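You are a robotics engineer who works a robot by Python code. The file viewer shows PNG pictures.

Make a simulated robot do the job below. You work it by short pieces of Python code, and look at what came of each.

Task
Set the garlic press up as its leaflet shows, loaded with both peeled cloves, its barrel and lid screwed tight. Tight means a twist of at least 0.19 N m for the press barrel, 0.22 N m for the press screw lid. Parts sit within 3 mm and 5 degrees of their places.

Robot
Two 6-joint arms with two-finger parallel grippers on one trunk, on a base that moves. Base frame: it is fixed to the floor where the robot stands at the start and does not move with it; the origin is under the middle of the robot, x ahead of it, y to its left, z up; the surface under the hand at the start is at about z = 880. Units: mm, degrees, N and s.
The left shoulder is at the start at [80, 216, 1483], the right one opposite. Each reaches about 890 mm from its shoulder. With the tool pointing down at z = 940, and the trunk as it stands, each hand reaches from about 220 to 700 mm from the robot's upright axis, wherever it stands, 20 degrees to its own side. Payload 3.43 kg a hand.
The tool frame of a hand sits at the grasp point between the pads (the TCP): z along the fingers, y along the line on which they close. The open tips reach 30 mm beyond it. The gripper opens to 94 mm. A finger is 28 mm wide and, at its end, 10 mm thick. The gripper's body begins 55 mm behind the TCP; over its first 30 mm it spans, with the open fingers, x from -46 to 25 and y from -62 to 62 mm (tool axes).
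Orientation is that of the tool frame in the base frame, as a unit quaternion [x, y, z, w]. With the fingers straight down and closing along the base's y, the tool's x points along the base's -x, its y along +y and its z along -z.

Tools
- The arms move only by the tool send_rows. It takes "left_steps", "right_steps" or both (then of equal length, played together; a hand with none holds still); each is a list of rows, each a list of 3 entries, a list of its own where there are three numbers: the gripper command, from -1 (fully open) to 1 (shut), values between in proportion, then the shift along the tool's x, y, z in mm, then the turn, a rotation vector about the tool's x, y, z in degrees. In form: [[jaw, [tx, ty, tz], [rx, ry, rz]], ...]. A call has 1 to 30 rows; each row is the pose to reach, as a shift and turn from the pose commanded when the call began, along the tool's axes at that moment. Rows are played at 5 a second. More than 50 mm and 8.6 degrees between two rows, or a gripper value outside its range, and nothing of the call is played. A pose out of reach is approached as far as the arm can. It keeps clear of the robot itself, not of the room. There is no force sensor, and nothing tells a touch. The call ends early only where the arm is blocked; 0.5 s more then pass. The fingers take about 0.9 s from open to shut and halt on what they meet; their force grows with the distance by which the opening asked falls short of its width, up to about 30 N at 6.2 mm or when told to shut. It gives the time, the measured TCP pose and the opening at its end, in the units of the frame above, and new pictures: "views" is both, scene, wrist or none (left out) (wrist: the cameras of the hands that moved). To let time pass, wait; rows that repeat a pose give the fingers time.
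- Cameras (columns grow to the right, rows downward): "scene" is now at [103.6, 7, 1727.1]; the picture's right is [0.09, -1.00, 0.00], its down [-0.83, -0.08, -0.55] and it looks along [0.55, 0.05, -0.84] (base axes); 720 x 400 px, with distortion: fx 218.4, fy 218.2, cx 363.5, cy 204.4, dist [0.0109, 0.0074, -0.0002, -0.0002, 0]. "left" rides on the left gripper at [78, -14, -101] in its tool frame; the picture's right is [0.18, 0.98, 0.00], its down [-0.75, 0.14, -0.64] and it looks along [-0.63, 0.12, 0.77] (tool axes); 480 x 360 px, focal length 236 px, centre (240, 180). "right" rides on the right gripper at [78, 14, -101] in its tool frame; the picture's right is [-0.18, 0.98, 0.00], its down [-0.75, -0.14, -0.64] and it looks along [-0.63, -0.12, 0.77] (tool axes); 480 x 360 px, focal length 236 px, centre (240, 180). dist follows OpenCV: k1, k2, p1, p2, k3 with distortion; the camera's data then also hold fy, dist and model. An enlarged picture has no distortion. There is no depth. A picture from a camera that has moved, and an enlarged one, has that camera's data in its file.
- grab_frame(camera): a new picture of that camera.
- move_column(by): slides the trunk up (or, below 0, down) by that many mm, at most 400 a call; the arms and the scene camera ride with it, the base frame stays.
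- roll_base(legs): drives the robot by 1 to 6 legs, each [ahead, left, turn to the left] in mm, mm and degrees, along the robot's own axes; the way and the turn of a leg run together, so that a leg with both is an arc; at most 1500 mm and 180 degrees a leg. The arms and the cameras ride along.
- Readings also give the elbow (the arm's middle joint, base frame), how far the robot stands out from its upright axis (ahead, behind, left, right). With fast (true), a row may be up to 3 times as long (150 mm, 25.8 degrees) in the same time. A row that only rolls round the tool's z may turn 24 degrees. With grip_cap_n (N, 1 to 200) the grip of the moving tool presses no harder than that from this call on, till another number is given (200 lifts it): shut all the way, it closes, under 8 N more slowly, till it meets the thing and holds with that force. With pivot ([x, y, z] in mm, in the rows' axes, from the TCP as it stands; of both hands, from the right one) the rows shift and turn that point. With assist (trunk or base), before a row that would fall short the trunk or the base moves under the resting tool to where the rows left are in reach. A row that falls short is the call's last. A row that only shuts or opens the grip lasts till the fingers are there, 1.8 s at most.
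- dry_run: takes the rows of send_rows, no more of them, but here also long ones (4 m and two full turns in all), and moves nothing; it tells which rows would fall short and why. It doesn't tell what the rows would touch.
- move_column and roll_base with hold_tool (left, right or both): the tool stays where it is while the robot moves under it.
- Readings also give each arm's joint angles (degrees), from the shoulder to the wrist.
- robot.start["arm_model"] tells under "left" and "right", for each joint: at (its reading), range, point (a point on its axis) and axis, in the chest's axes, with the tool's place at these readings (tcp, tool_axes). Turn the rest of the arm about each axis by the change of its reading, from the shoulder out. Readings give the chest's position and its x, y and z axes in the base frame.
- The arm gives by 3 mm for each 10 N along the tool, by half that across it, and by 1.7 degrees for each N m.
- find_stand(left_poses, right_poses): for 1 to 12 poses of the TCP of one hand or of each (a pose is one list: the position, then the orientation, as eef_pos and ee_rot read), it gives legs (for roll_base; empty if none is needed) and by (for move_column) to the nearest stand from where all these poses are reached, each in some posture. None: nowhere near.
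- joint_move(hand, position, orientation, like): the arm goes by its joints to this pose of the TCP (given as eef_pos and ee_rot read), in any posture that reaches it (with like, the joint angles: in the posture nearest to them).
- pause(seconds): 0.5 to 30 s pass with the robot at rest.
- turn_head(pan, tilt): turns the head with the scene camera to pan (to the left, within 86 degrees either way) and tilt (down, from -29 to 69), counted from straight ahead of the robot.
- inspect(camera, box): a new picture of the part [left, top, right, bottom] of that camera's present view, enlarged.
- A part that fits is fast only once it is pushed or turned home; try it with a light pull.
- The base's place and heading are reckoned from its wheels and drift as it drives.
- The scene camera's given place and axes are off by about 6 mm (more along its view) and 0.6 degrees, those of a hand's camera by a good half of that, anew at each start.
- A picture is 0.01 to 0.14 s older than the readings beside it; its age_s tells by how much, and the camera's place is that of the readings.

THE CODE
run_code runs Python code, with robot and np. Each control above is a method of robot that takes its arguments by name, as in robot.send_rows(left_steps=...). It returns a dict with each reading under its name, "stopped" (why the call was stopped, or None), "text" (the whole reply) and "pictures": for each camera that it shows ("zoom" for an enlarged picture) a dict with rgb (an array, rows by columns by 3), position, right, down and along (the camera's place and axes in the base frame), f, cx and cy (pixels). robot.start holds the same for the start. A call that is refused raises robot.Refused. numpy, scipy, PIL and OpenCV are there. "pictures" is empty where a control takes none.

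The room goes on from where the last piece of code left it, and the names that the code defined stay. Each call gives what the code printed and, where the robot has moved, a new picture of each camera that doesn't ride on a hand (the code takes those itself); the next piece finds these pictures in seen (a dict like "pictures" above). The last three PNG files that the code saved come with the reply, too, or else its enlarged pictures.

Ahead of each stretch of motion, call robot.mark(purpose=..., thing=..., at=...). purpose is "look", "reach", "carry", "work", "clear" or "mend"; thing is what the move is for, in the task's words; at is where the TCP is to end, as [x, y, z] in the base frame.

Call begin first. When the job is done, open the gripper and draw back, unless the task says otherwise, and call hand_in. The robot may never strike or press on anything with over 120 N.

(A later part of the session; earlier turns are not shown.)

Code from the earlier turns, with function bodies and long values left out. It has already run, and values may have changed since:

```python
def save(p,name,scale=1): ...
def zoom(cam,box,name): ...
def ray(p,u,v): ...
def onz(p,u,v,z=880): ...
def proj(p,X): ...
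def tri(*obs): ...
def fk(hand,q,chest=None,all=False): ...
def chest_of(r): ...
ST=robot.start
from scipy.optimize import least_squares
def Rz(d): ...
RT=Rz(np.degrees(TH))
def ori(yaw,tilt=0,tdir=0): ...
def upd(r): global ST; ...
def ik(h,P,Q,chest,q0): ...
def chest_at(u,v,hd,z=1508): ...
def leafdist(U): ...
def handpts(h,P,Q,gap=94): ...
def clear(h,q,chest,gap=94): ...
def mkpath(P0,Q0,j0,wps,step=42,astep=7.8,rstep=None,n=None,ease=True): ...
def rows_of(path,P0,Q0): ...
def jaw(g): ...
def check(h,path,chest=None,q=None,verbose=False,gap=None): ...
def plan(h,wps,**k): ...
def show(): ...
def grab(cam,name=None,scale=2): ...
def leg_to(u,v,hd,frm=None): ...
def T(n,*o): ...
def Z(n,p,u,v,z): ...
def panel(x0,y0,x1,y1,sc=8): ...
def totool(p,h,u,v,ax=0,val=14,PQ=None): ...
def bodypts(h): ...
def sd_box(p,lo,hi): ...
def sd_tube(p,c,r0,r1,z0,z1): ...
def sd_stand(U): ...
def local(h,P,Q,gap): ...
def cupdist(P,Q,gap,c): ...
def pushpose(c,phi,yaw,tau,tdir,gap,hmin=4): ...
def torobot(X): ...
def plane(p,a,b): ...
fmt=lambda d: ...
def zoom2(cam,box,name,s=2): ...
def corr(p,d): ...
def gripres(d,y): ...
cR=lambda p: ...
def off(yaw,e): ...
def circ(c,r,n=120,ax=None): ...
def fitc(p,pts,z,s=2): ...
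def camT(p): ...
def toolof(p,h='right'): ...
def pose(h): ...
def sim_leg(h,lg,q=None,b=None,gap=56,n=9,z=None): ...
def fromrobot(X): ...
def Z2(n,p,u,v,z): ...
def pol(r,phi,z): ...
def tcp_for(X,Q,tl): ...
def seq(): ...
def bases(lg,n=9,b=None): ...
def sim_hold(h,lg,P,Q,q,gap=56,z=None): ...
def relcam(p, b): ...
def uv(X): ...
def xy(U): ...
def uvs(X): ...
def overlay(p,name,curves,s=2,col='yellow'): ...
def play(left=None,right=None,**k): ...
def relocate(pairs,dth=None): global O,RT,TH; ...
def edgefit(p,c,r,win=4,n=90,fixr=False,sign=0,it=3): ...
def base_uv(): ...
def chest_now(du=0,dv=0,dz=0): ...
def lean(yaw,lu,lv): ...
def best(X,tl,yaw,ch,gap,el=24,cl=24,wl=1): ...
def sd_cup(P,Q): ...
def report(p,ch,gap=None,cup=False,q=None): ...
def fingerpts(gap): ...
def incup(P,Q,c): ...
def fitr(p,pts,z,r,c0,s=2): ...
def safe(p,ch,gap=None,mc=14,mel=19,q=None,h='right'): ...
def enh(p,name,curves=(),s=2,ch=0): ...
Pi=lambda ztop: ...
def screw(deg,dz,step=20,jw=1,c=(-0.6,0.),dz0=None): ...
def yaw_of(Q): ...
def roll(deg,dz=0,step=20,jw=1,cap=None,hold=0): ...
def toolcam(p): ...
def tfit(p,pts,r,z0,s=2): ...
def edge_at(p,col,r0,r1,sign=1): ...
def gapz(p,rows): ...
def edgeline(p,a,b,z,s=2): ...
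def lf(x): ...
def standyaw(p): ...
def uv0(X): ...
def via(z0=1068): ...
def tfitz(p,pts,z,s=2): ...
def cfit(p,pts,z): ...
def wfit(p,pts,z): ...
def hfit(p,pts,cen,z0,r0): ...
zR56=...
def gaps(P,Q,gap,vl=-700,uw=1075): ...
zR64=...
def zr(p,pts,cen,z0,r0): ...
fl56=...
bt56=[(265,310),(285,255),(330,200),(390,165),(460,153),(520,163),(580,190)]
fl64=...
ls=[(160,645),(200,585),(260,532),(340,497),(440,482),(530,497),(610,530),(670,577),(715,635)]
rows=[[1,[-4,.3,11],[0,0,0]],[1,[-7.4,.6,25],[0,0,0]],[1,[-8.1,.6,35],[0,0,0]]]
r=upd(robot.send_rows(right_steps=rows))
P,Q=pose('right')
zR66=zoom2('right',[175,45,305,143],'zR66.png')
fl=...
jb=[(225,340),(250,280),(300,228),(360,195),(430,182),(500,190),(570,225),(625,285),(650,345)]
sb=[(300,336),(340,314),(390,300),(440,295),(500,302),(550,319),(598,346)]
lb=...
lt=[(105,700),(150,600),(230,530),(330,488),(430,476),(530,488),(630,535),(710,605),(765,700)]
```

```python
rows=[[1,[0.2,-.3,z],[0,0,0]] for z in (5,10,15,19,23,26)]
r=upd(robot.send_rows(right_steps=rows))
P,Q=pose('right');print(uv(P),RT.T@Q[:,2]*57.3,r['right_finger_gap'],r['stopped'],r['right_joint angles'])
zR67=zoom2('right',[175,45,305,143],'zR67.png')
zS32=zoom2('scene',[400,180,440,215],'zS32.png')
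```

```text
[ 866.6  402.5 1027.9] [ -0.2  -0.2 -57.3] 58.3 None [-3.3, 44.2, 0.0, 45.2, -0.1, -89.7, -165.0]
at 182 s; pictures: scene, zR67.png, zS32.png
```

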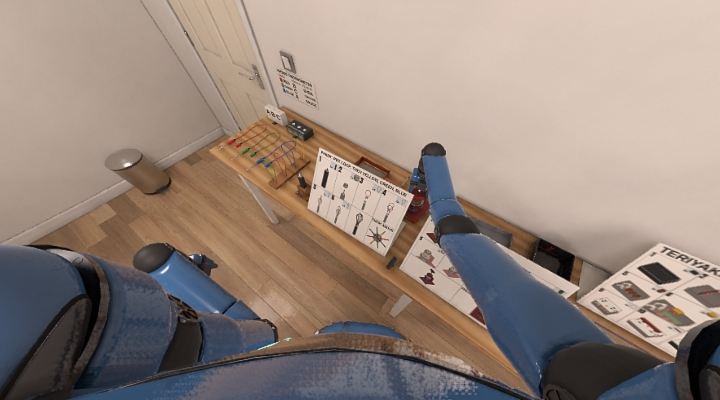

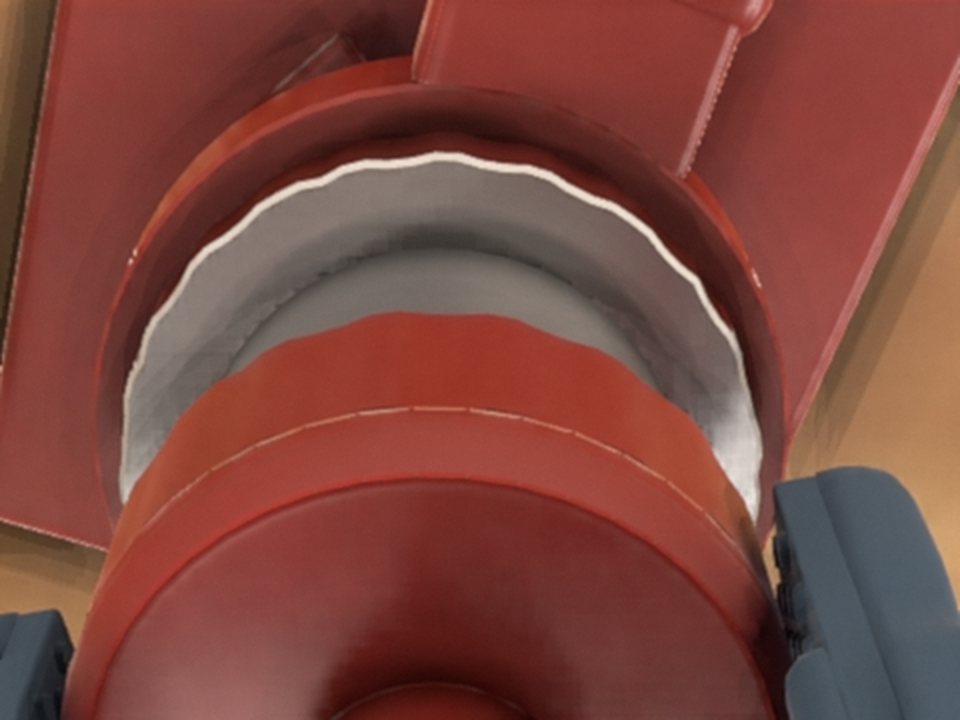

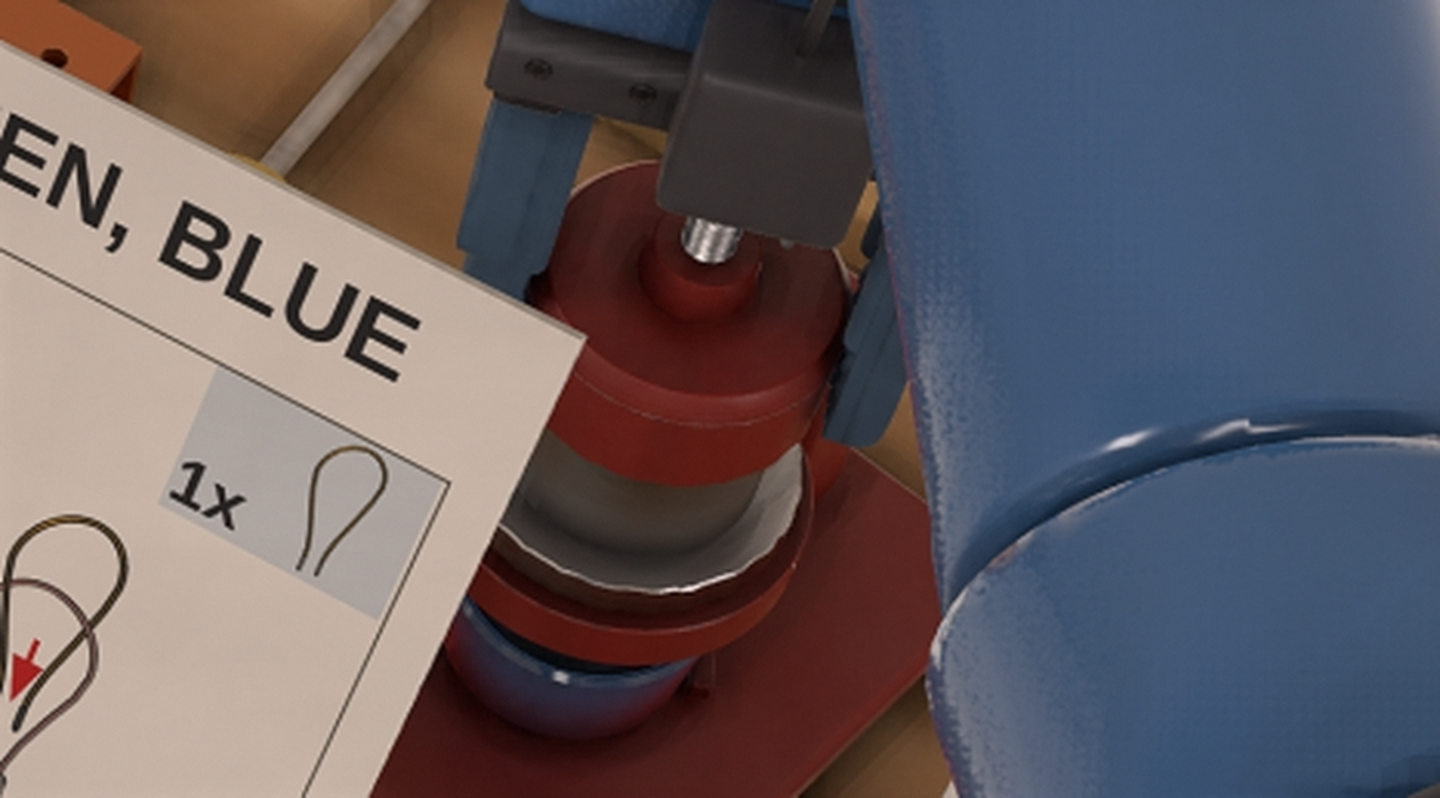

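```python
fl=[(120,480),(124,390),(145,328),(193,260),(258,204),(340,168),(400,157),(445,152),(530,166),(610,204),(680,262),(728,335),(752,410),(762,470)]
print(tfit(zR67,fl,33.0,67),[cfit(zR67,fl,z) for z in (65,68,71)])
print(fk('right',ST['right_joint angles'],chest_of(ST))[0][2], ST['right_eef_pos'], ST['chest position'])
def feat(p,pts,z): 
    q=toolcam(p);return [onz(q,u/2,v/2,z) for u,v in pts]
print(feat(zR66,[(445,93)],91),[feat(zR67,[(445,152)],z) for z in (65,68,71)])
```

```text
[ 0.2 -1.  69.8  0.3] [array([ 2.3, -0.5, 32.1,  0.3]), array([ 1. , -0.8, 32.7,  0.3]), array([-0.3, -1.1, 33.2,  0.3])]
1028.8749016681825 [765.1, 582.3, 1027.9] [152.5, 246.5, 1507.1]
[array([32.8,  5.8, 91. ])] [[array([33.8,  6.2, 65. ])], [array([33.1,  6.1, 68. ])], [array([32.4,  5.9, 71. ])]]
at 182 s; pictures: none, as the robot has not moved
```

```python
P,Q=pose('right')
robot.mark(purpose="work",thing="press screw lid",at=[float(x) for x in P+[0,0,-6]])
r=roll(100,0,20)
zR68=zoom2('right',[175,45,305,143],'zR68.png')
zS33=zoom2('scene',[400,185,440,225],'zS33.png')
```

```text
at [ 866.5  401.5 1025.9] yaw 100.1 tilt [ -0.1   0.2 -57.3] gap 58.3 q [-3.2, 44.1, 0.0, 45.2, 0.2, -89.4, -65.4]
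at 183 s; pictures: scene, zR68.png, zS33.png
```

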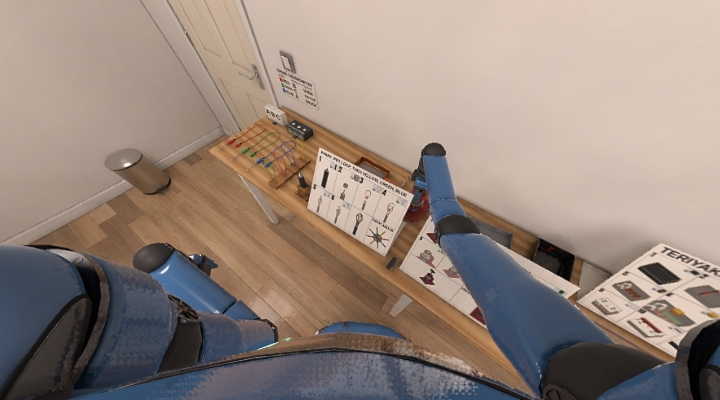

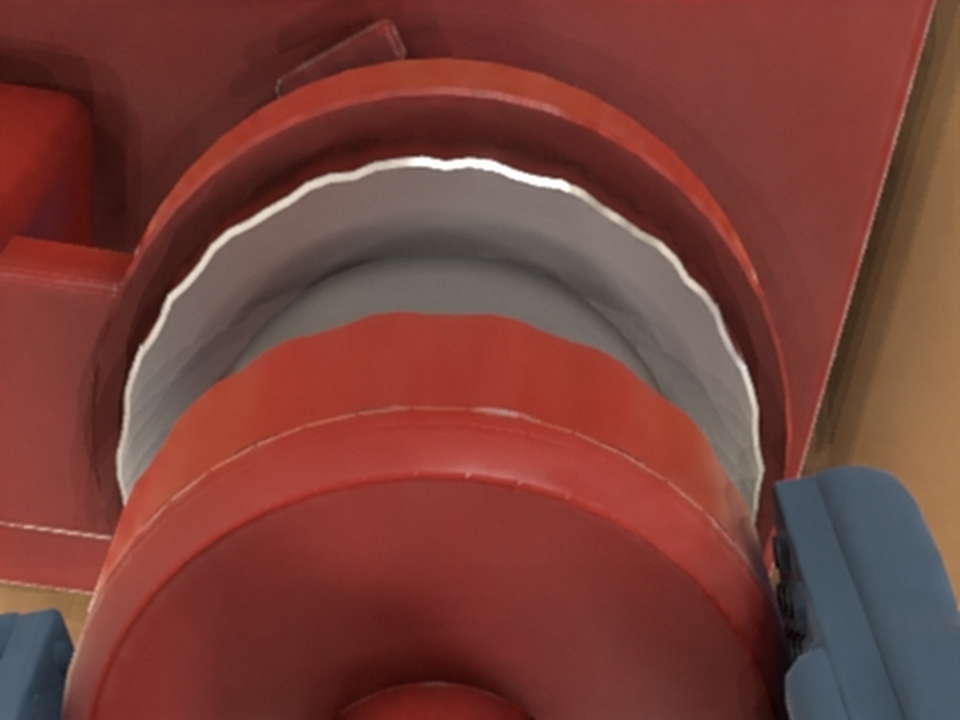

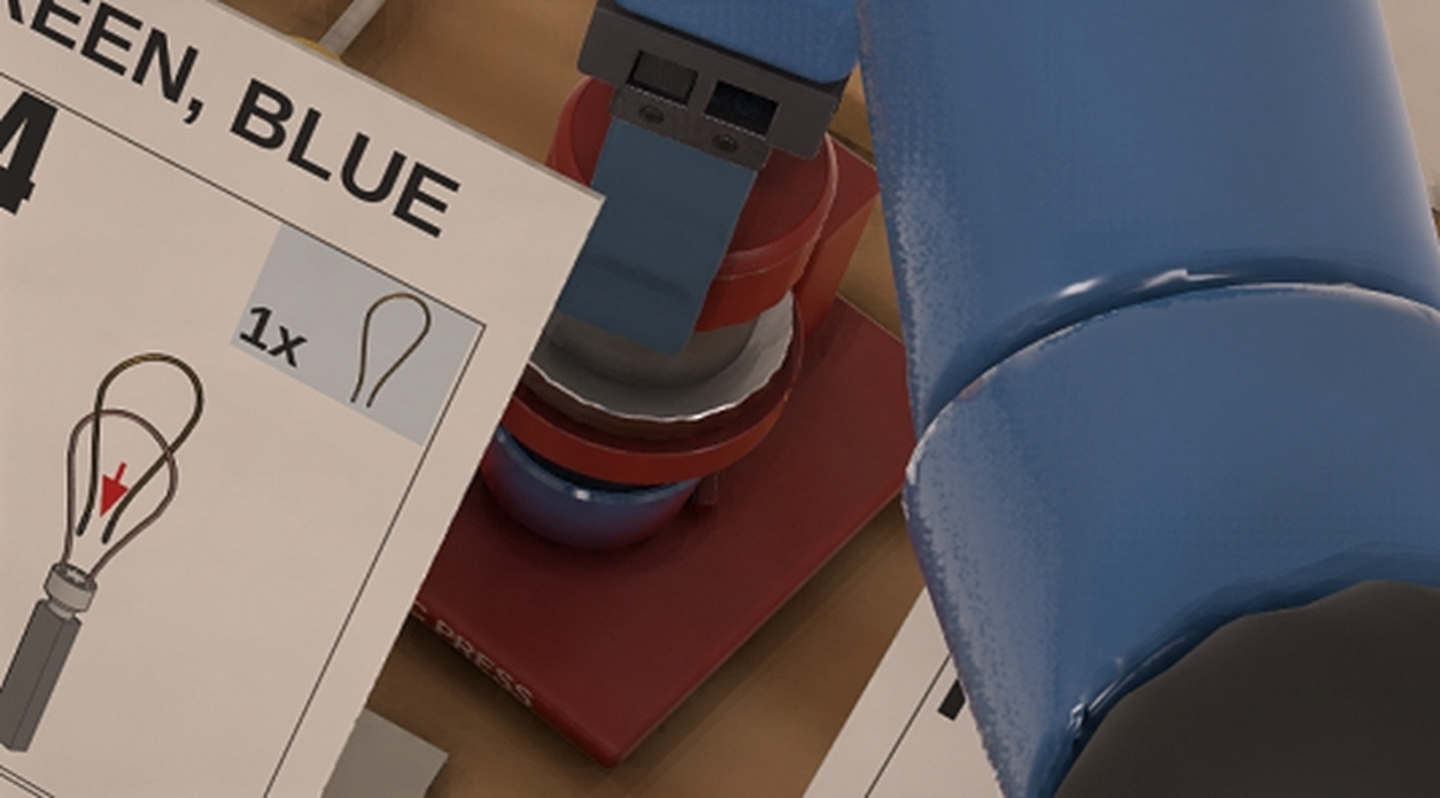

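```python
from scipy.ndimage import map_coordinates, gaussian_filter
def flange(p,z0=68,c0=(0.3,-1),amax=62):
    q=toolcam(p);im=p['rgb'].astype(float);red=gaussian_filter((im[...,0]-im[...,1])/(im[...,0]+im[...,1]+5),.7)
    x=np.array([c0[0],c0[1],z0]);
    for it in range(2):
        pts=[]
        for a in np.radians(np.arange(-amax,amax+1,2)+8):
            rr=np.arange(30,37,.05);X=np.c_[x[0]+rr*np.cos(a),x[1]+rr*np.sin(a),np.full(len(rr),x[2])]
            U=np.array([proj(q,xx) for xx in X])[:,:2];v=map_coordinates(red,[U[:,1]-.5,U[:,0]-.5],order=1)
            i=np.argmax(v>0.2)
            if 5<i<len(rr)-5: pts.append(U[i]*2)
        k=tfit(p,pts,33.0,x[2]);x=k[:3]
    return np.r_[k,len(pts)]
for n,z in (('zR66',91),('zR67',70),('zR68',68)): print(n,flange(globals()[n],z,amax=76))
def lineyaw(p,a,b,z,cal=True):
    c=cR(p) if cal else p;A=uv(onz(c,a[0]/2,a[1]/2,z));B=uv(onz(c,b[0]/2,b[1]/2,z));d=B-A;return np.degrees(np.arctan2(d[1],d[0])).round(2),A,B
print(lineyaw(zR68,(936,0),(802,470),887),lineyaw(zR67,(50,0),(2,370),887),lineyaw(zR67,(958,62),(790,440),887))
print(lineyaw(zS33,(620,745),(900,485),887,False))
```

```text
Traceback (most recent call last):
  File "code141", line 14, in <module>
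    for n,z in (('zR66',91),('zR67',70),('zR68',68)): print(n,flange(globals()[n],z,amax=76))
                                                              ~~~~~~^^^^^^^^^^^^^^^^^^^^^^^^
  File "code141", line 9, in flange
    U=np.array([proj(q,xx) for xx in X])[:,:2];v=map_coordinates(red,[U[:,1]-.5,U[:,0]-.5],order=1)
                                                                      ~^^^^^
IndexError: index 1 is out of bounds for axis 1 with size 1
at 183 s; pictures: none, as the robot has not moved
```

```python
def pj(q,X):
    D=np.atleast_2d(X)-q['position'];z=D@q['along'];return np.c_[q['cx']+q['f']*(D@q['right'])/z,q['cy']+q['f']*(D@q['down'])/z]
def flange(p,z0=68,c0=(0.3,-1),amax=76):
    q=toolcam(p);im=p['rgb'].astype(float);red=gaussian_filter((im[...,0]-im[...,1])/(im[...,0]+im[...,1]+5),.7)
    x=np.array([c0[0],c0[1],z0]);
    for it in range(2):
        pts=[]
        for a in np.radians(np.arange(-amax,amax+1,2)+8):
            rr=np.arange(31,37,.05);X=np.c_[x[0]+rr*np.cos(a),x[1]+rr*np.sin(a),np.full(len(rr),x[2])]
            U=pj(q,X);v=map_coordinates(red,[U[:,1]-.5,U[:,0]-.5],order=1)
            i=np.argmax(v>0.2)
            if 5<i<len(rr)-5: pts.append(U[i]*2)
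        k=tfit(p,pts,33.0,x[2]);x=k[:3]
    return np.r_[k,len(pts)]
np.set_printoptions(precision=2)
for n,z in (('zR66',91),('zR67',70),('zR68',68)): print(n,flange(globals()[n],z))
def lineyaw(p,a,b,z,cal=True):
    c=cR(p) if cal else p;A=uv(onz(c,a[0]/2,a[1]/2,z));B=uv(onz(c,b[0]/2,b[1]/2,z));d=B-A;return np.degrees(np.arctan2(d[1],d[0])).round(2),A,B
print(lineyaw(zR68,(936,0),(802,470),887),lineyaw(zR67,(50,0),(2,370),887),lineyaw(zR67,(958,62),(790,440),887))
print(lineyaw(zS33,(620,745),(900,485),887,False))
```

```text
zR66 [ 0.58 -1.52 90.74  0.35 77.  ]
zR67 [ 0.46 -0.74 69.01  0.4  77.  ]
zR68 [ 0.43 -0.61 67.59  0.31 77.  ]
(np.float64(81.08), array([806.85, 369.22, 887.  ]), array([816.24, 429.05, 887.  ])) (np.float64(172.44), array([890.26, 455.93, 887.  ]), array([843.01, 462.2 , 887.  ])) (np.float64(171.96), array([901.94, 343.5 , 887.  ]), array([851.09, 350.68, 887.  ]))
(np.float64(-10.32), array([795.86, 360.52, 887.  ]), array([895.97, 342.3 , 887.  ]))
at 183 s; pictures: none, as the robot has not moved
```

```python
def syaw(p=None):
    """stand heading from the plate's right edge in the scene zoom"""
    p=zoom2('scene',[400,185,440,225],None) if p is None else p
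    im=p['rgb'].astype(float);red=gaussian_filter((im[...,0]-im[...,1])/(im[...,0]+im[...,1]+5),1.0)
    pts=[]
    for v in range(265,365,4):
        u0=310+(372-v)*1.08;us=np.arange(u0-30,u0+45,.25);val=map_coordinates(red,[np.full(len(us),v),us],order=1)
        i=np.argmax(val<0.30)
        if 0<i: pts.append(uv(onz(p,us[i],v,881))[:2])
    pts=np.array(pts);k=np.polyfit(pts[:,0],pts[:,1],1);return round(float(np.degrees(np.arctan(k[0]))),2),round(float(np.polyval(k,850)),2),round(float(np.std(pts[:,1]-np.polyval(k,pts[:,0]))),2)
print(syaw(zS33))
r=roll(160,4,20)
zR69=zoom2('right',[175,45,305,143],'zR69.png');print(flange(zR69,65))
zS34=zoom2('scene',[400,185,440,225],'zS34.png');print(syaw(zS34))
```

```text
(-9.23, 350.77, 0.14)
at [ 866.57  399.44 1024.41] yaw 300.3 tilt [  0.16  -0.18 -57.3 ] gap 58.3 q [-3.3, 44.2, 0.0, 44.8, -0.2, -88.9, 94.5]
[ 0.54 -0.63 65.63  0.3  77.  ]
(-9.33, 350.69, 0.18)
at 185 s; pictures: scene, zR69.png, zS34.png
```

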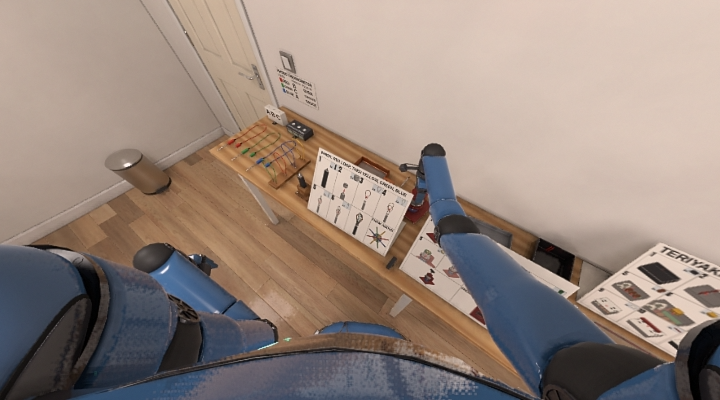

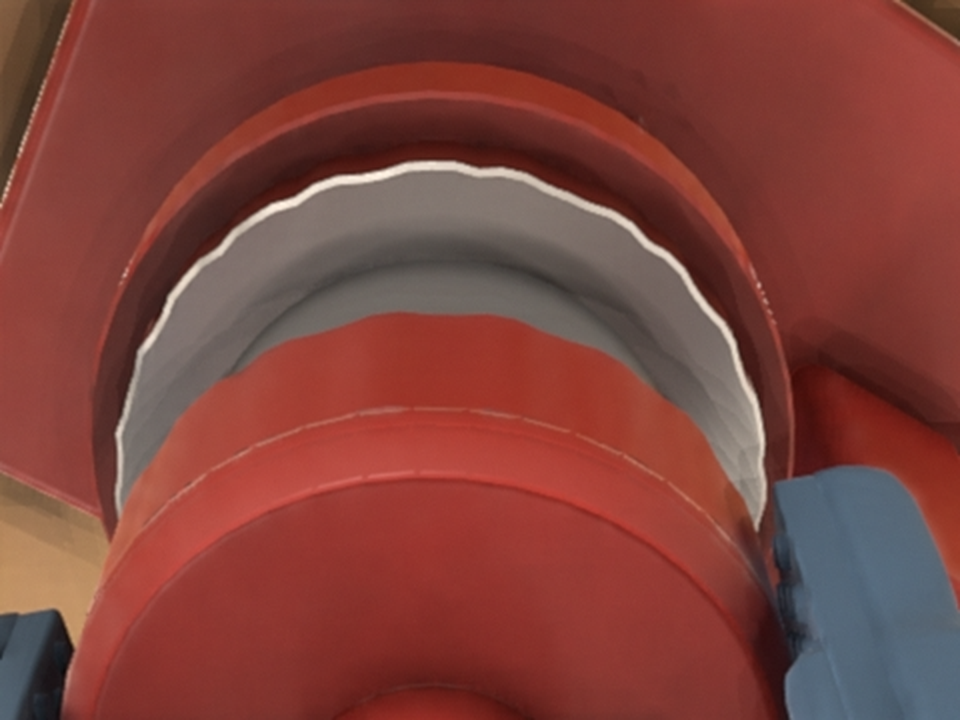

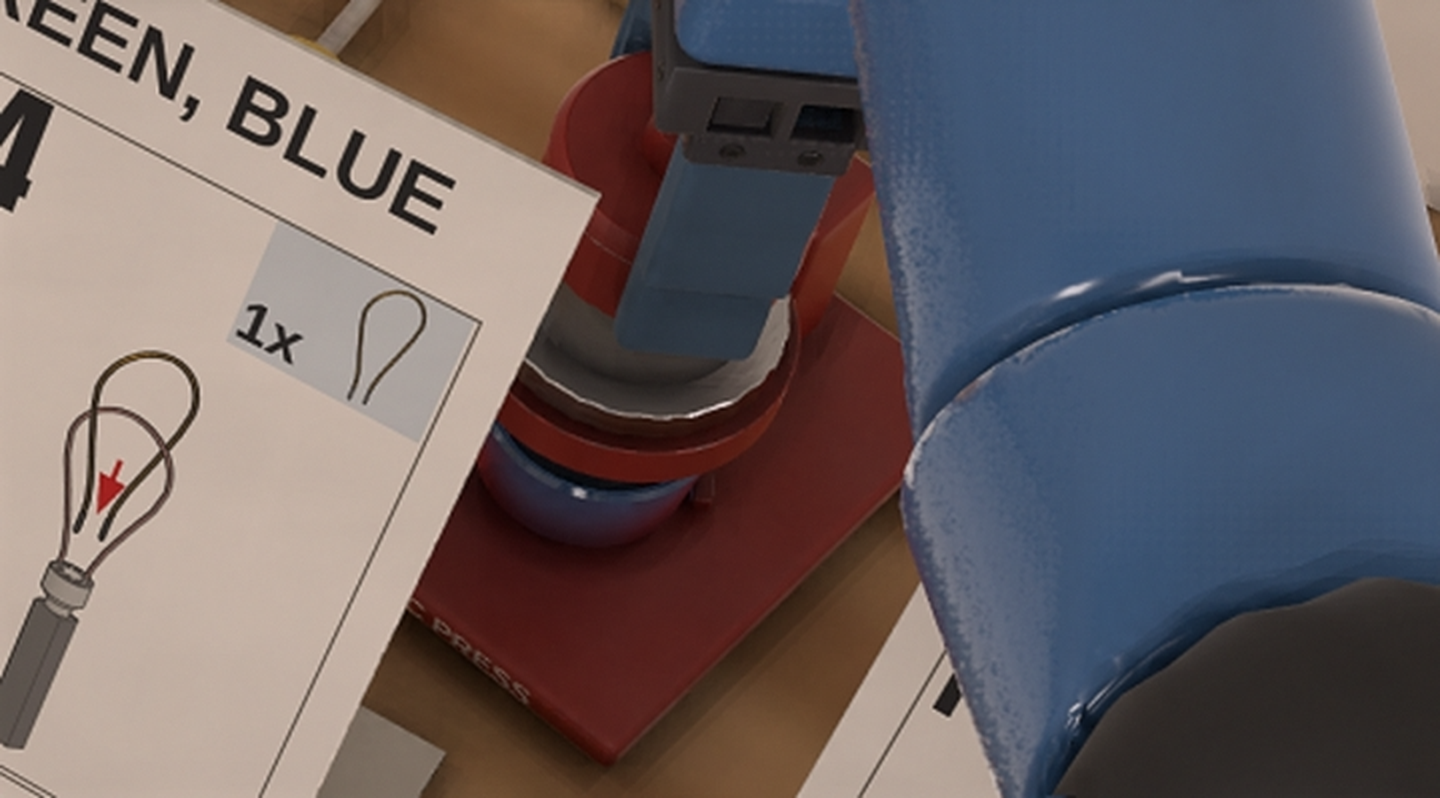

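```python
def lidslip(p,ref):
    """angular shift of the lid's fluted lower edge in the grip"""
    def prof(p):
        q=toolcam(p);im=p['rgb'].astype(float);red=gaussian_filter((im[...,0]-im[...,1])/(im[...,0]+im[...,1]+5),.7);o=[]
        for a in np.radians(np.arange(-30,46,.5)):
            rr=np.arange(27,32,.02);U=pj(q,np.c_[.3+rr*np.cos(a),-.6+rr*np.sin(a),np.full(len(rr),38)])
            v=map_coordinates(red,[U[:,1]-.5,U[:,0]-.5],order=1);o.append(rr[np.argmax(v<0.25)])
        o=np.array(o);t=np.linspace(-1,1,len(o));return o-np.polyval(np.polyfit(t,o,3),t),o.mean()
    (a,ma),(b,mb)=prof(p),prof(ref);sh=np.arange(-16,17)
    cc=[np.dot(a[20:-20],np.roll(b,s)[20:-20]) for s in sh];return sh[int(np.argmax(cc))]*.5,round(ma-mb,2)
print(lidslip(zR69,zR67))
J7=95.0;Y0=-9.3
def creep(n,step=15,dz=0):
    global J7,zL,zSs
    for i in range(n):
        rows=([[1,[0,0,float(dz)],[0,0,0]]] if (dz and i==0) else [])+[[1,[0,0,float(dz if i==0 else 0)],[0,0,float(step)]]]
        r=upd(robot.send_rows(right_steps=rows));J7+=step
        zL=zoom2('right',[175,45,305,143],None);zSs=zoom2('scene',[400,185,440,225],None)
        lag=J7-r['right_joint angles'][6];f=flange(zL,64);y=syaw(zSs);sl=lidslip(zL,LREF)
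        print('J7',J7,'lag %.1f'%lag,'z %.2f'%f[2],f[:2],'stand',y,'slip',sl,r['stopped'])
        if lag>1.1 or abs(y[0]-Y0)>0.8 or abs(sl[0])>1.5 or r['stopped']: return True
    return False
LREF=zR69
hit=creep(5,15,2.5);print(hit)
save(zL,'zL.png',2);save(zSs,'zSs.png',2)
```

```text
(np.float64(0.0), np.float64(-0.04))
J7 110.0 lag 0.6 z 64.82 [ 0.68 -0.59] stand (-9.42, 350.74, 0.14) slip (np.float64(0.0), np.float64(-0.0)) None
J7 125.0 lag 0.3 z 63.68 [ 0.89 -0.59] stand (-9.44, 350.65, 0.16) slip (np.float64(0.0), np.float64(0.0)) None
J7 140.0 lag 0.3 z 60.67 [ 1.58 -0.65] stand (-9.45, 350.65, 0.18) slip (np.float64(0.0), np.float64(0.01)) None
J7 155.0 lag 0.3 z 58.04 [ 2.14 -0.68] stand (-9.42, 350.71, 0.17) slip (np.float64(0.0), np.float64(0.01)) None
J7 170.0 lag 0.3 z 60.74 [ 1.41 -0.6 ] stand (-9.38, 350.78, 0.15) slip (np.float64(0.0), np.float64(-0.0)) None
False
at 188 s; pictures: scene, zL.png, zSs.png
```

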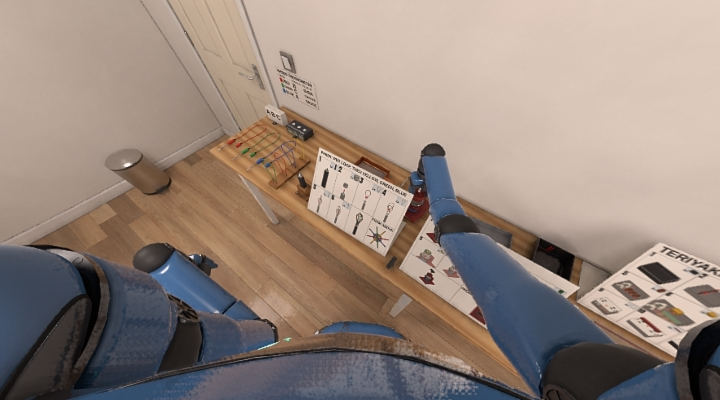

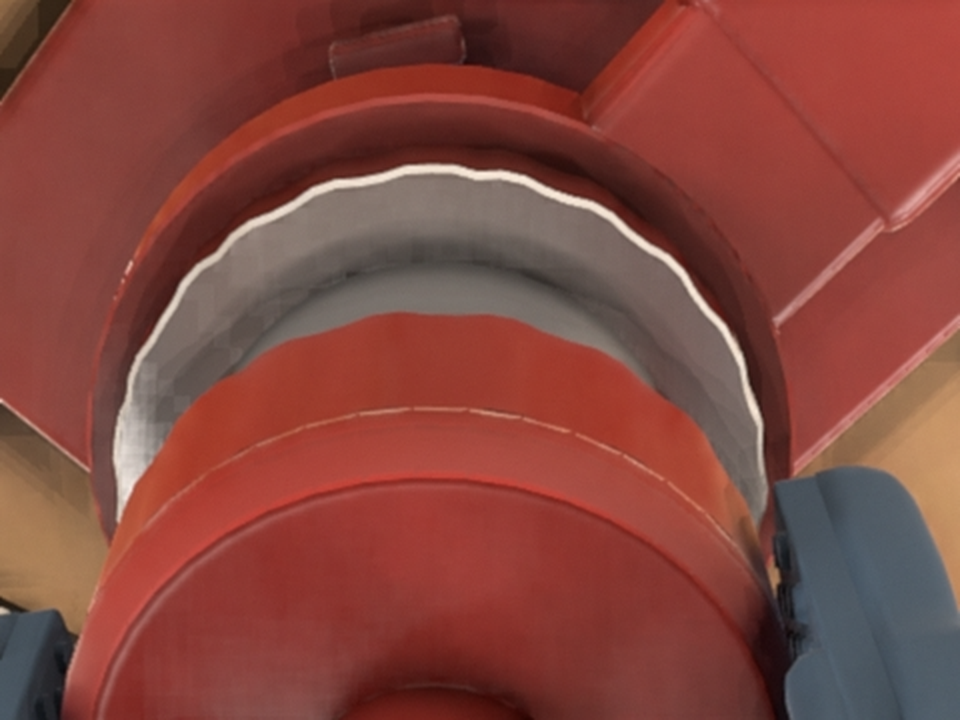

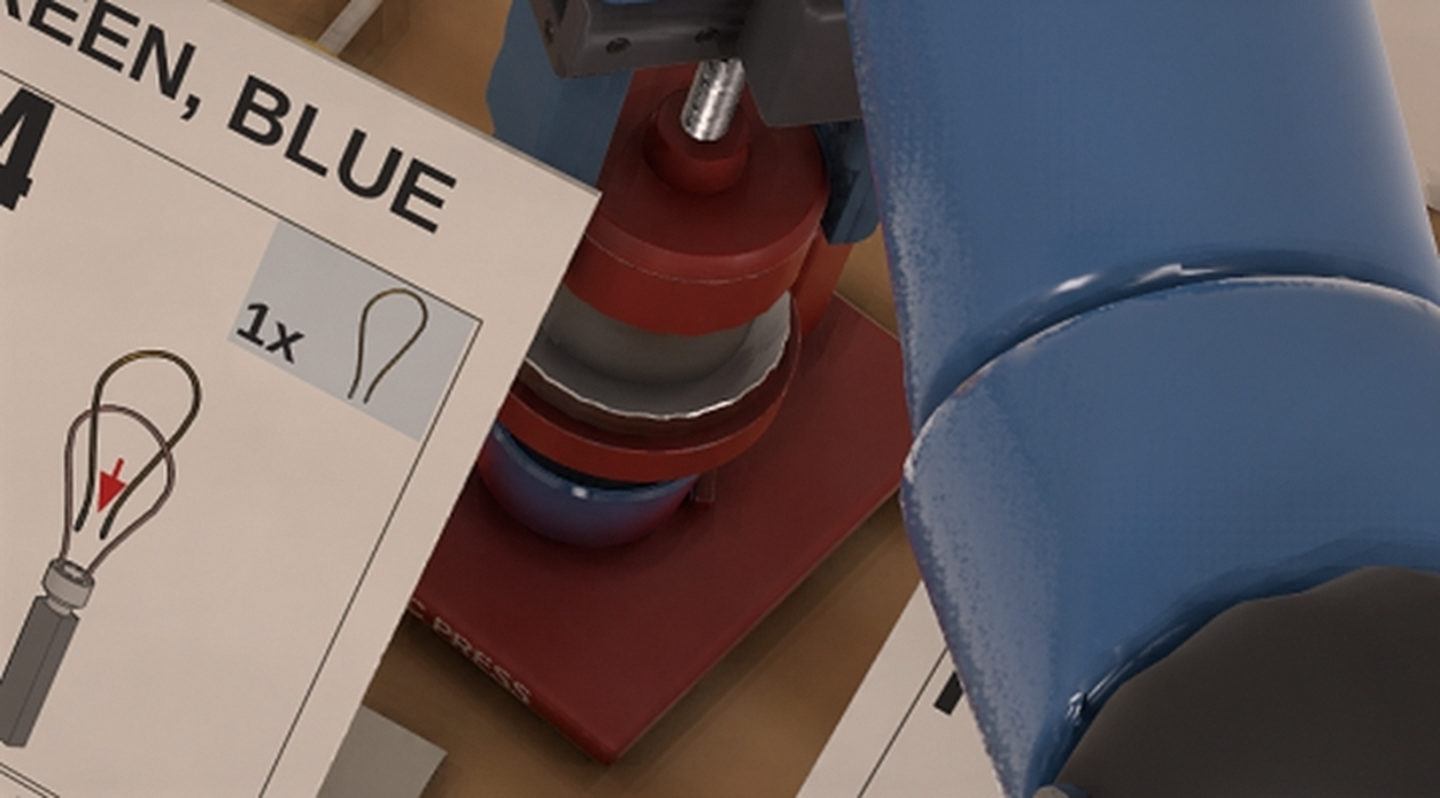

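```python
j=jaw(76)
rows=[[1,[0,0,-5.5],[0,0,0]],[j,[0,0,-5.5],[0,0,0]]]
n=15
rows+=[[j,[0,0,-5.5],[0,0,-335*i/n]] for i in range(1,n+1)]
rows+=[[1,[0,0,-5.5],[0,0,-335]]]
r=upd(robot.send_rows(right_steps=rows));J7=-165
P,Q=pose('right');print(uv(P),yaw_of(Q),r['right_finger_gap'],r['stopped'],r['right_joint angles'])
zR70=zoom2('right',[175,45,305,143],'zR70.png');print(flange(zR70,63))
zS35=zoom2('scene',[400,185,440,225],'zS35.png');print(syaw(zS35))
```

```text
[ 866.34  400.36 1021.54] 200.22078719930434 58.1 None [-3.3, 43.9, 0.0, 45.1, -0.1, -89.1, -165.4]
[ 0.13 -0.79 63.57  0.4  77.  ]
(-9.39, 350.7, 0.09)
at 194 s; pictures: scene, zR70.png, zS35.png
```

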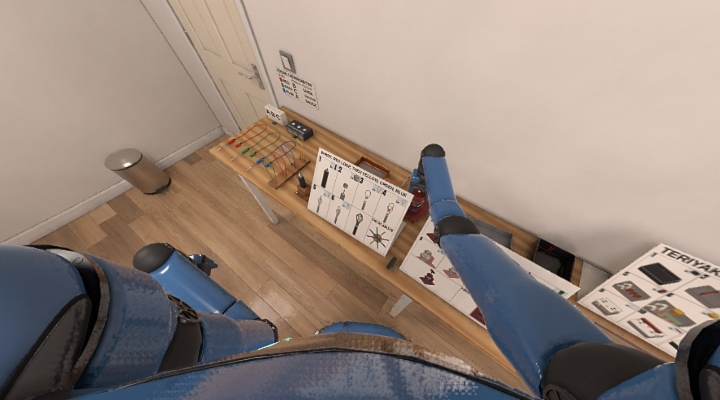

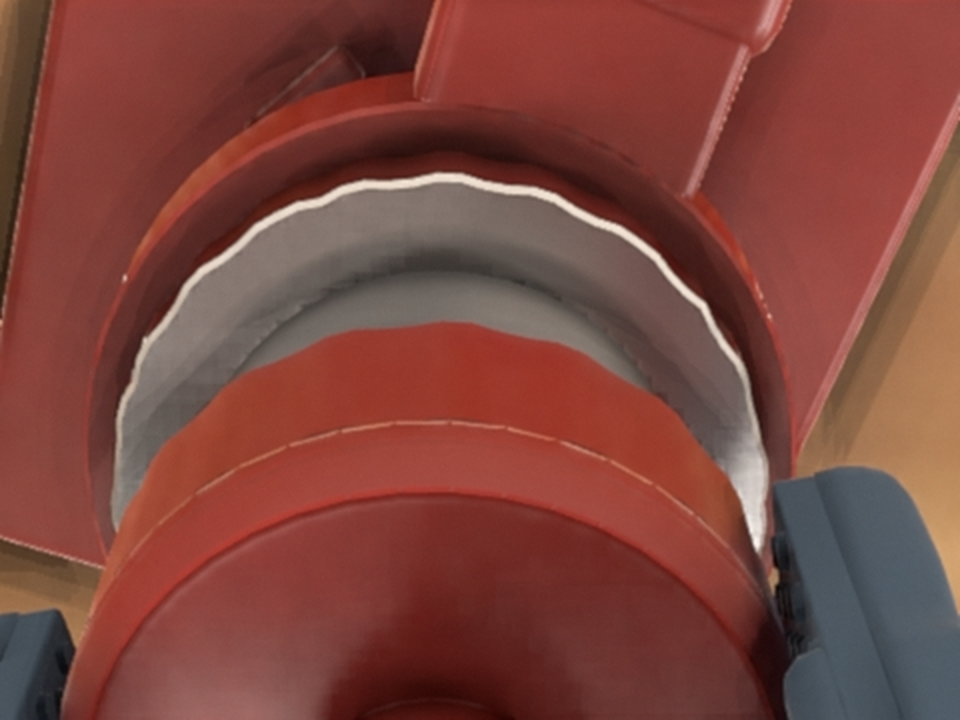

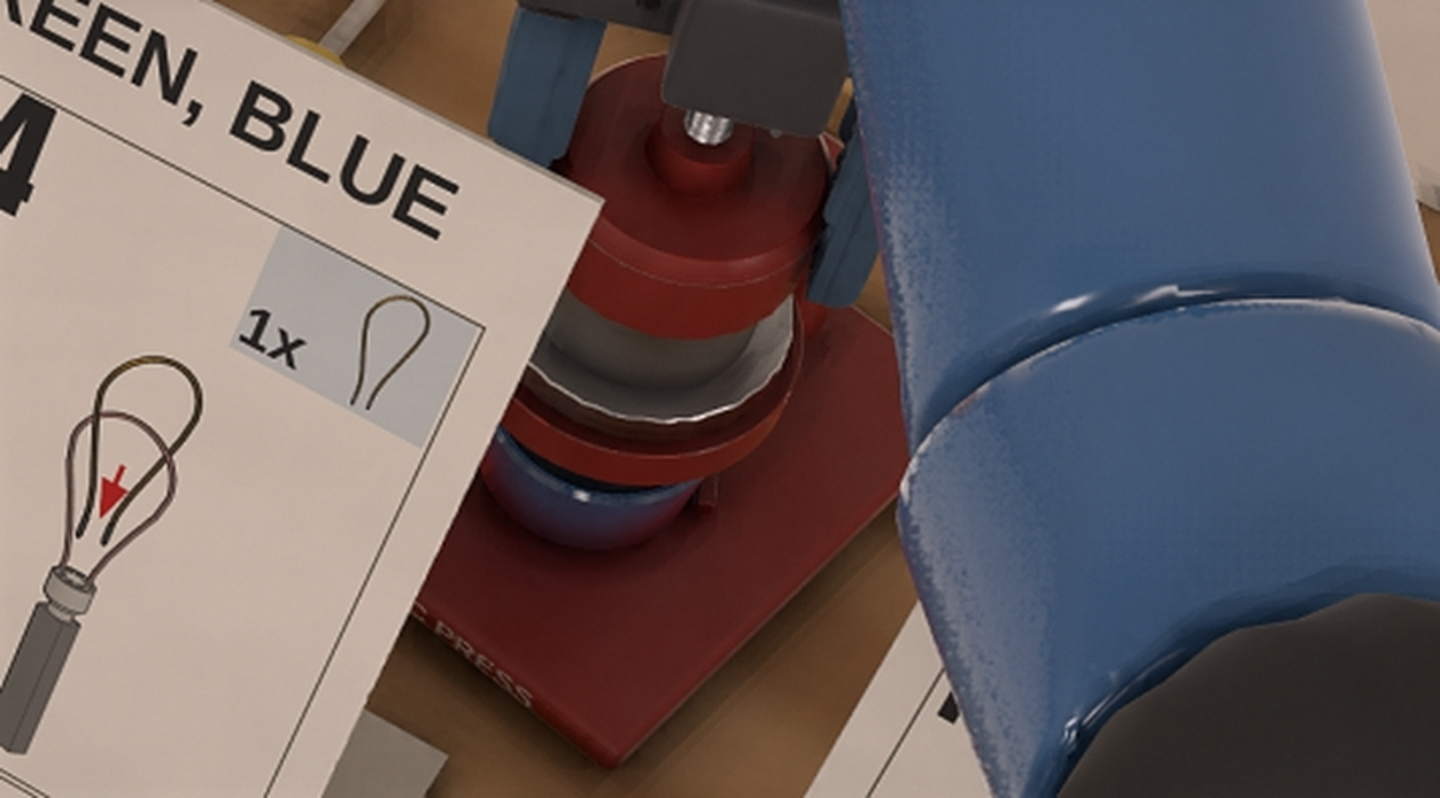

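```python
import os,glob
print(sorted(glob.glob('*.png'),key=os.path.getmtime)[:140])
zS36=zoom2('scene',[410,240,470,295],'zS36.png')
```

```text
['z3.png', 'z1.png', 'z2.png', 'zR42.png', 'zR43.png', 'zR44.png', 'g44.png', 'a.png', 'b.png', 'zR45.png', 'zR46.png', 'zR47.png', 'zR48.png', 'R50.png', 'zR51.png', 'zR52.png', 'zR53.png', 'zR54.png', 'R51.png', 'zR55.png', 'R52.png', 'zR56.png', 'R53.png', 'zR57.png', 'zR58.png', 'zR59.png', 'R54.png', 'R55.png', 'zS30.png', 'zR60.png', 'R56.png', 'zR61.png', 'zR62.png', 'zR63.png', 'zR64.png', 'R57.png', 'zR65.png', 'zR66.png', 'zS31.png', 'zR67.png', 'zS32.png', 'zR68.png', 'zS33.png', 'zR69.png', 'zS34.png', 'zL.png', 'zSs.png', 'zR70.png', 'zS35.png']
at 194 s; pictures: zS36.png
```

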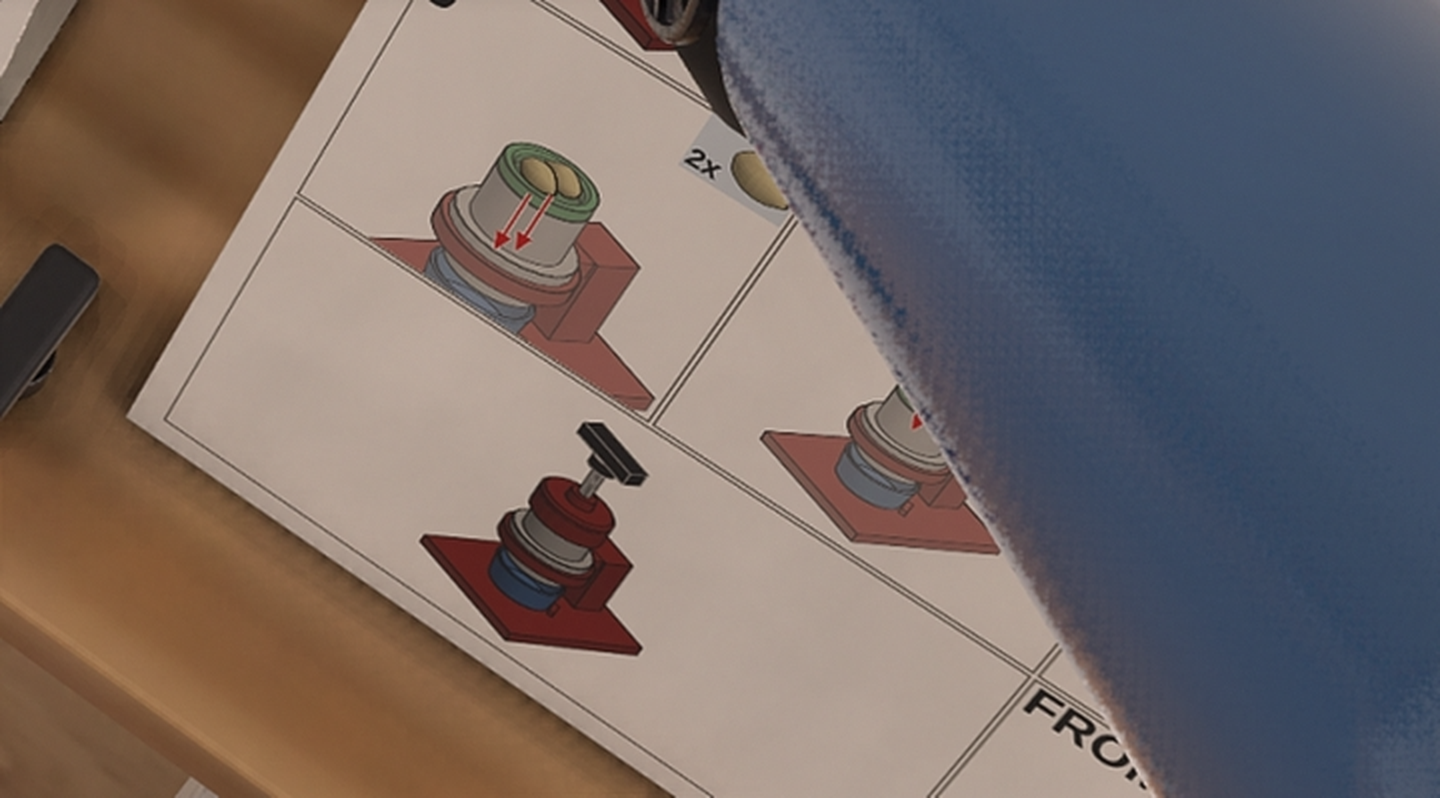

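```python
LREF=zR70
def front(p):
    q=toolcam(p);im=p['rgb'].astype(float);lum=gaussian_filter(im[...,1],.7);o=[]
    for a in np.radians(np.arange(-22,39,1.)):
        zz=np.arange(54,72,.05);U=pj(q,np.c_[np.full(len(zz),.3+32.6*np.cos(a)),np.full(len(zz),-.7+32.6*np.sin(a)),zz])
        o.append(zz[np.argmax(map_coordinates(lum,[U[:,1]-.5,U[:,0]-.5],order=1))])
    return np.mean(o)
print([round(front(x),2) for x in (zR67,zR68,zR69,zL,zR70)])
def creep(n,step=12,dz=0):
    global J7,zL,zSs
    for i in range(n):
        d=dz if i==0 else 0
        rows=([[1,[0,0,float(d)],[0,0,0]]] if d else [])+[[1,[0,0,float(d)],[0,0,float(step)]]]
        r=upd(robot.send_rows(right_steps=rows));J7+=step
        zL=zoom2('right',[175,45,305,143],None);zSs=zoom2('scene',[400,185,440,225],None)
        lag=J7-r['right_joint angles'][6];y=syaw(zSs);sl=lidslip(zL,LREF)
        print('J7',J7,'lag %.1f'%lag,'z %.2f'%front(zL),'stand',y,'slip',sl,r['stopped'])
        if lag>1.1 or abs(y[0]-Y0)>0.8 or abs(sl[0])>1.5 or r['stopped']: return True
    return False
hit=creep(11,12,7.5);print(hit)
save(zL,'zL.png',2);save(zSs,'zSs.png',2)
```

```text
[np.float64(69.2), np.float64(67.66), np.float64(66.19), np.float64(65.24), np.float64(62.48)]
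J7 -153 lag 0.1 z 61.55 stand (-9.2, 350.66, 0.08) slip (np.float64(0.0), np.float64(-0.05)) None
J7 -141 lag 0.2 z 61.22 stand (-9.24, 350.73, 0.18) slip (np.float64(0.0), np.float64(-0.06)) None
J7 -129 lag 0.3 z 61.12 stand (-9.21, 350.68, 0.07) slip (np.float64(0.0), np.float64(-0.06)) None
J7 -117 lag 0.3 z 60.83 stand (-9.33, 350.8, 0.07) slip (np.float64(0.0), np.float64(-0.05)) None
J7 -105 lag 0.5 z 60.80 stand (-9.4, 350.74, 0.06) slip (np.float64(0.0), np.float64(-0.05)) None
J7 -93 lag 0.2 z 60.57 stand (-9.38, 350.64, 0.09) slip (np.float64(0.0), np.float64(-0.04)) None
J7 -81 lag 0.4 z 60.53 stand (-9.42, 350.74, 0.13) slip (np.float64(0.0), np.float64(-0.04)) None
J7 -69 lag 0.5 z 60.46 stand (-9.42, 350.7, 0.1) slip (np.float64(0.0), np.float64(-0.03)) None
J7 -57 lag 0.4 z 60.29 stand (-9.4, 350.65, 0.08) slip (np.float64(0.0), np.float64(-0.03)) None
J7 -45 lag 0.6 z 60.38 stand (-9.26, 350.81, 0.12) slip (np.float64(0.0), np.float64(-0.02)) None
J7 -33 lag 0.7 z 60.42 stand (-9.33, 350.73, 0.15) slip (np.float64(0.0), np.float64(-0.01)) None
False
at 200 s; pictures: scene, zL.png, zSs.png
```

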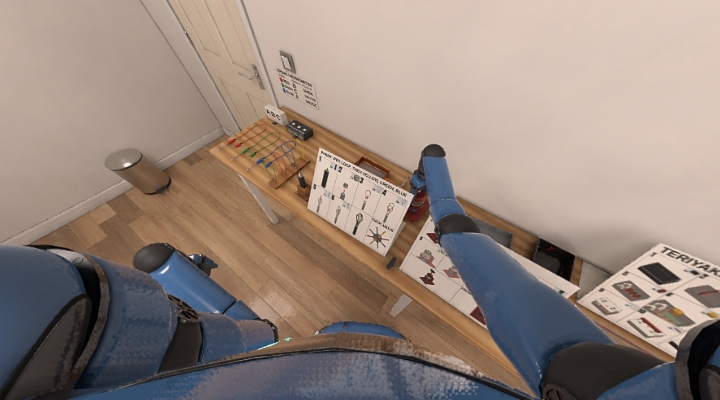

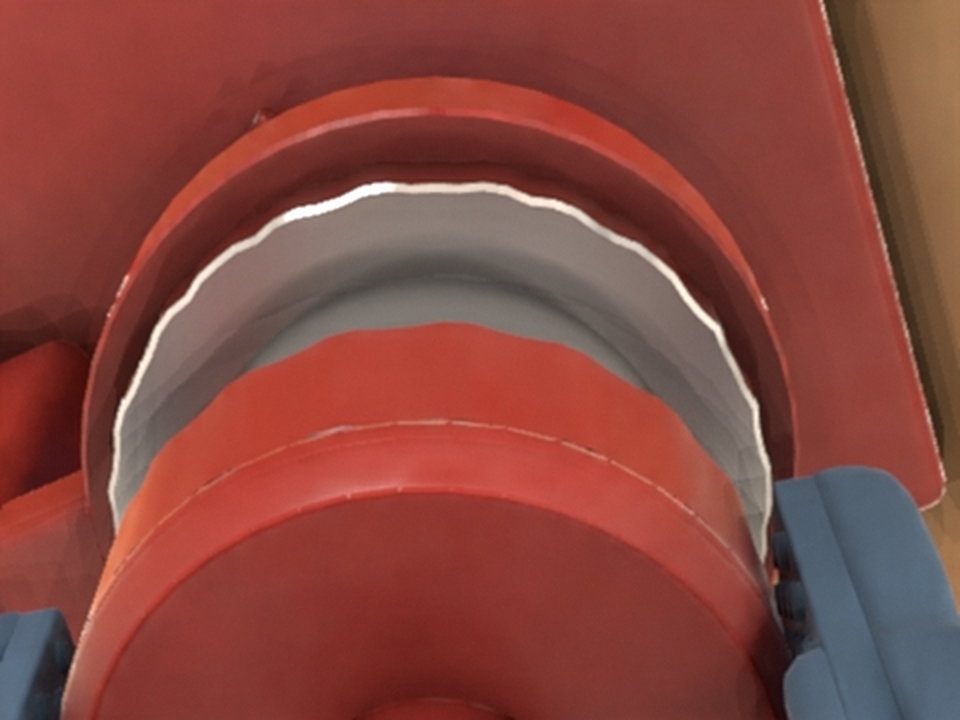

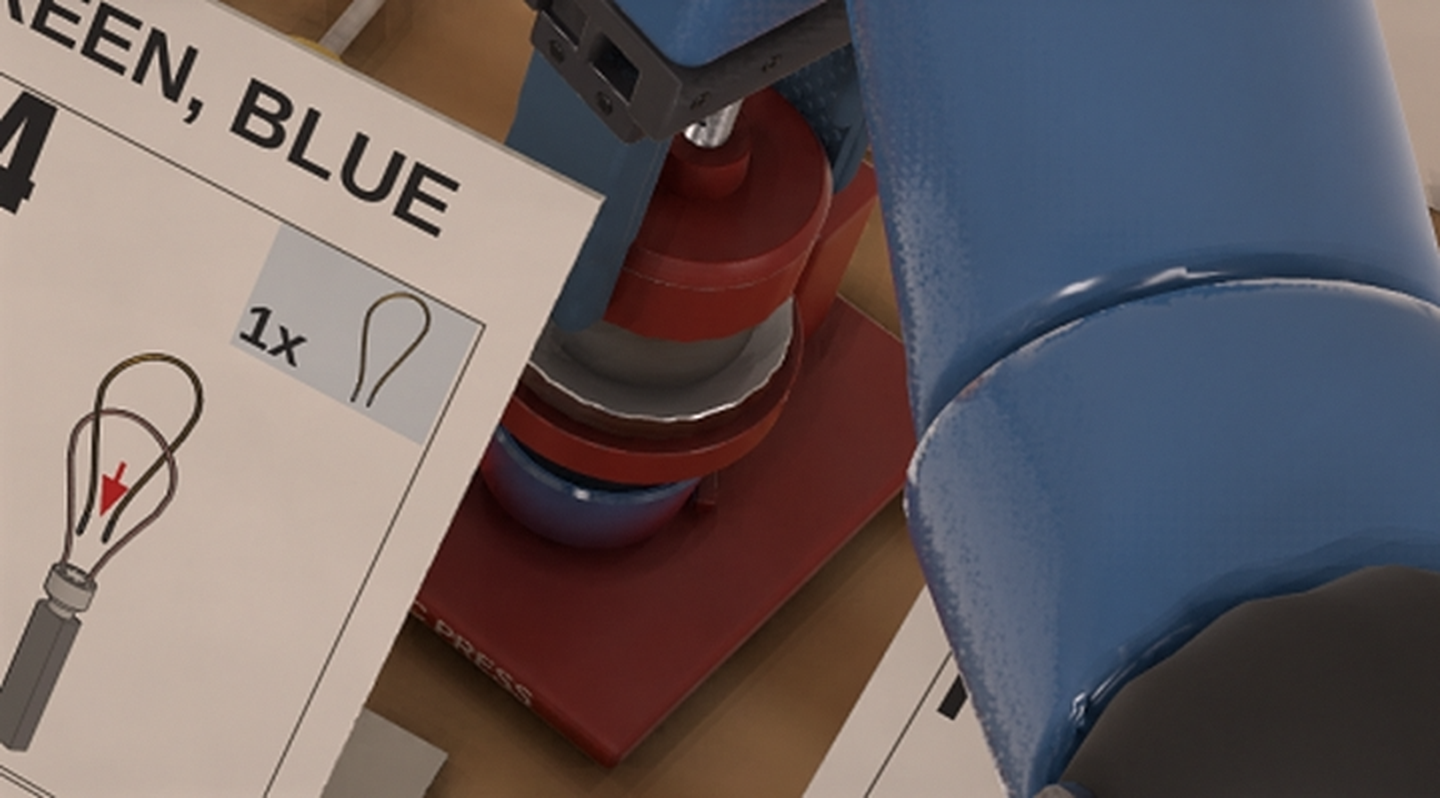

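```python
hit=creep(8,11,1.0);print(hit)
save(zL,'zL.png',2);save(zSs,'zSs.png',2)
```

```text
J7 -22 lag 0.8 z 60.77 stand (-9.38, 350.7, 0.11) slip (np.float64(0.0), np.float64(-0.0)) None
J7 -11 lag 0.3 z 60.41 stand (-9.33, 350.79, 0.08) slip (np.float64(0.0), np.float64(-0.04)) None
J7 0 lag 0.7 z 60.20 stand (-9.39, 350.71, 0.07) slip (np.float64(0.0), np.float64(-0.04)) None
J7 11 lag 0.5 z 60.04 stand (-9.27, 350.67, 0.11) slip (np.float64(0.0), np.float64(-0.04)) None
J7 22 lag 0.3 z 59.90 stand (-9.22, 350.68, 0.12) slip (np.float64(0.0), np.float64(-0.05)) None
J7 33 lag 0.5 z 59.85 stand (-9.2, 350.79, 0.08) slip (np.float64(0.0), np.float64(-0.05)) None
J7 44 lag 0.9 z 59.67 stand (-9.2, 350.76, 0.07) slip (np.float64(0.0), np.float64(-0.05)) None
J7 55 lag 1.4 z 59.74 stand (-9.19, 350.62, 0.07) slip (np.float64(0.0), np.float64(-0.05)) None
True
at 204 s; pictures: scene, zL.png, zSs.png
```

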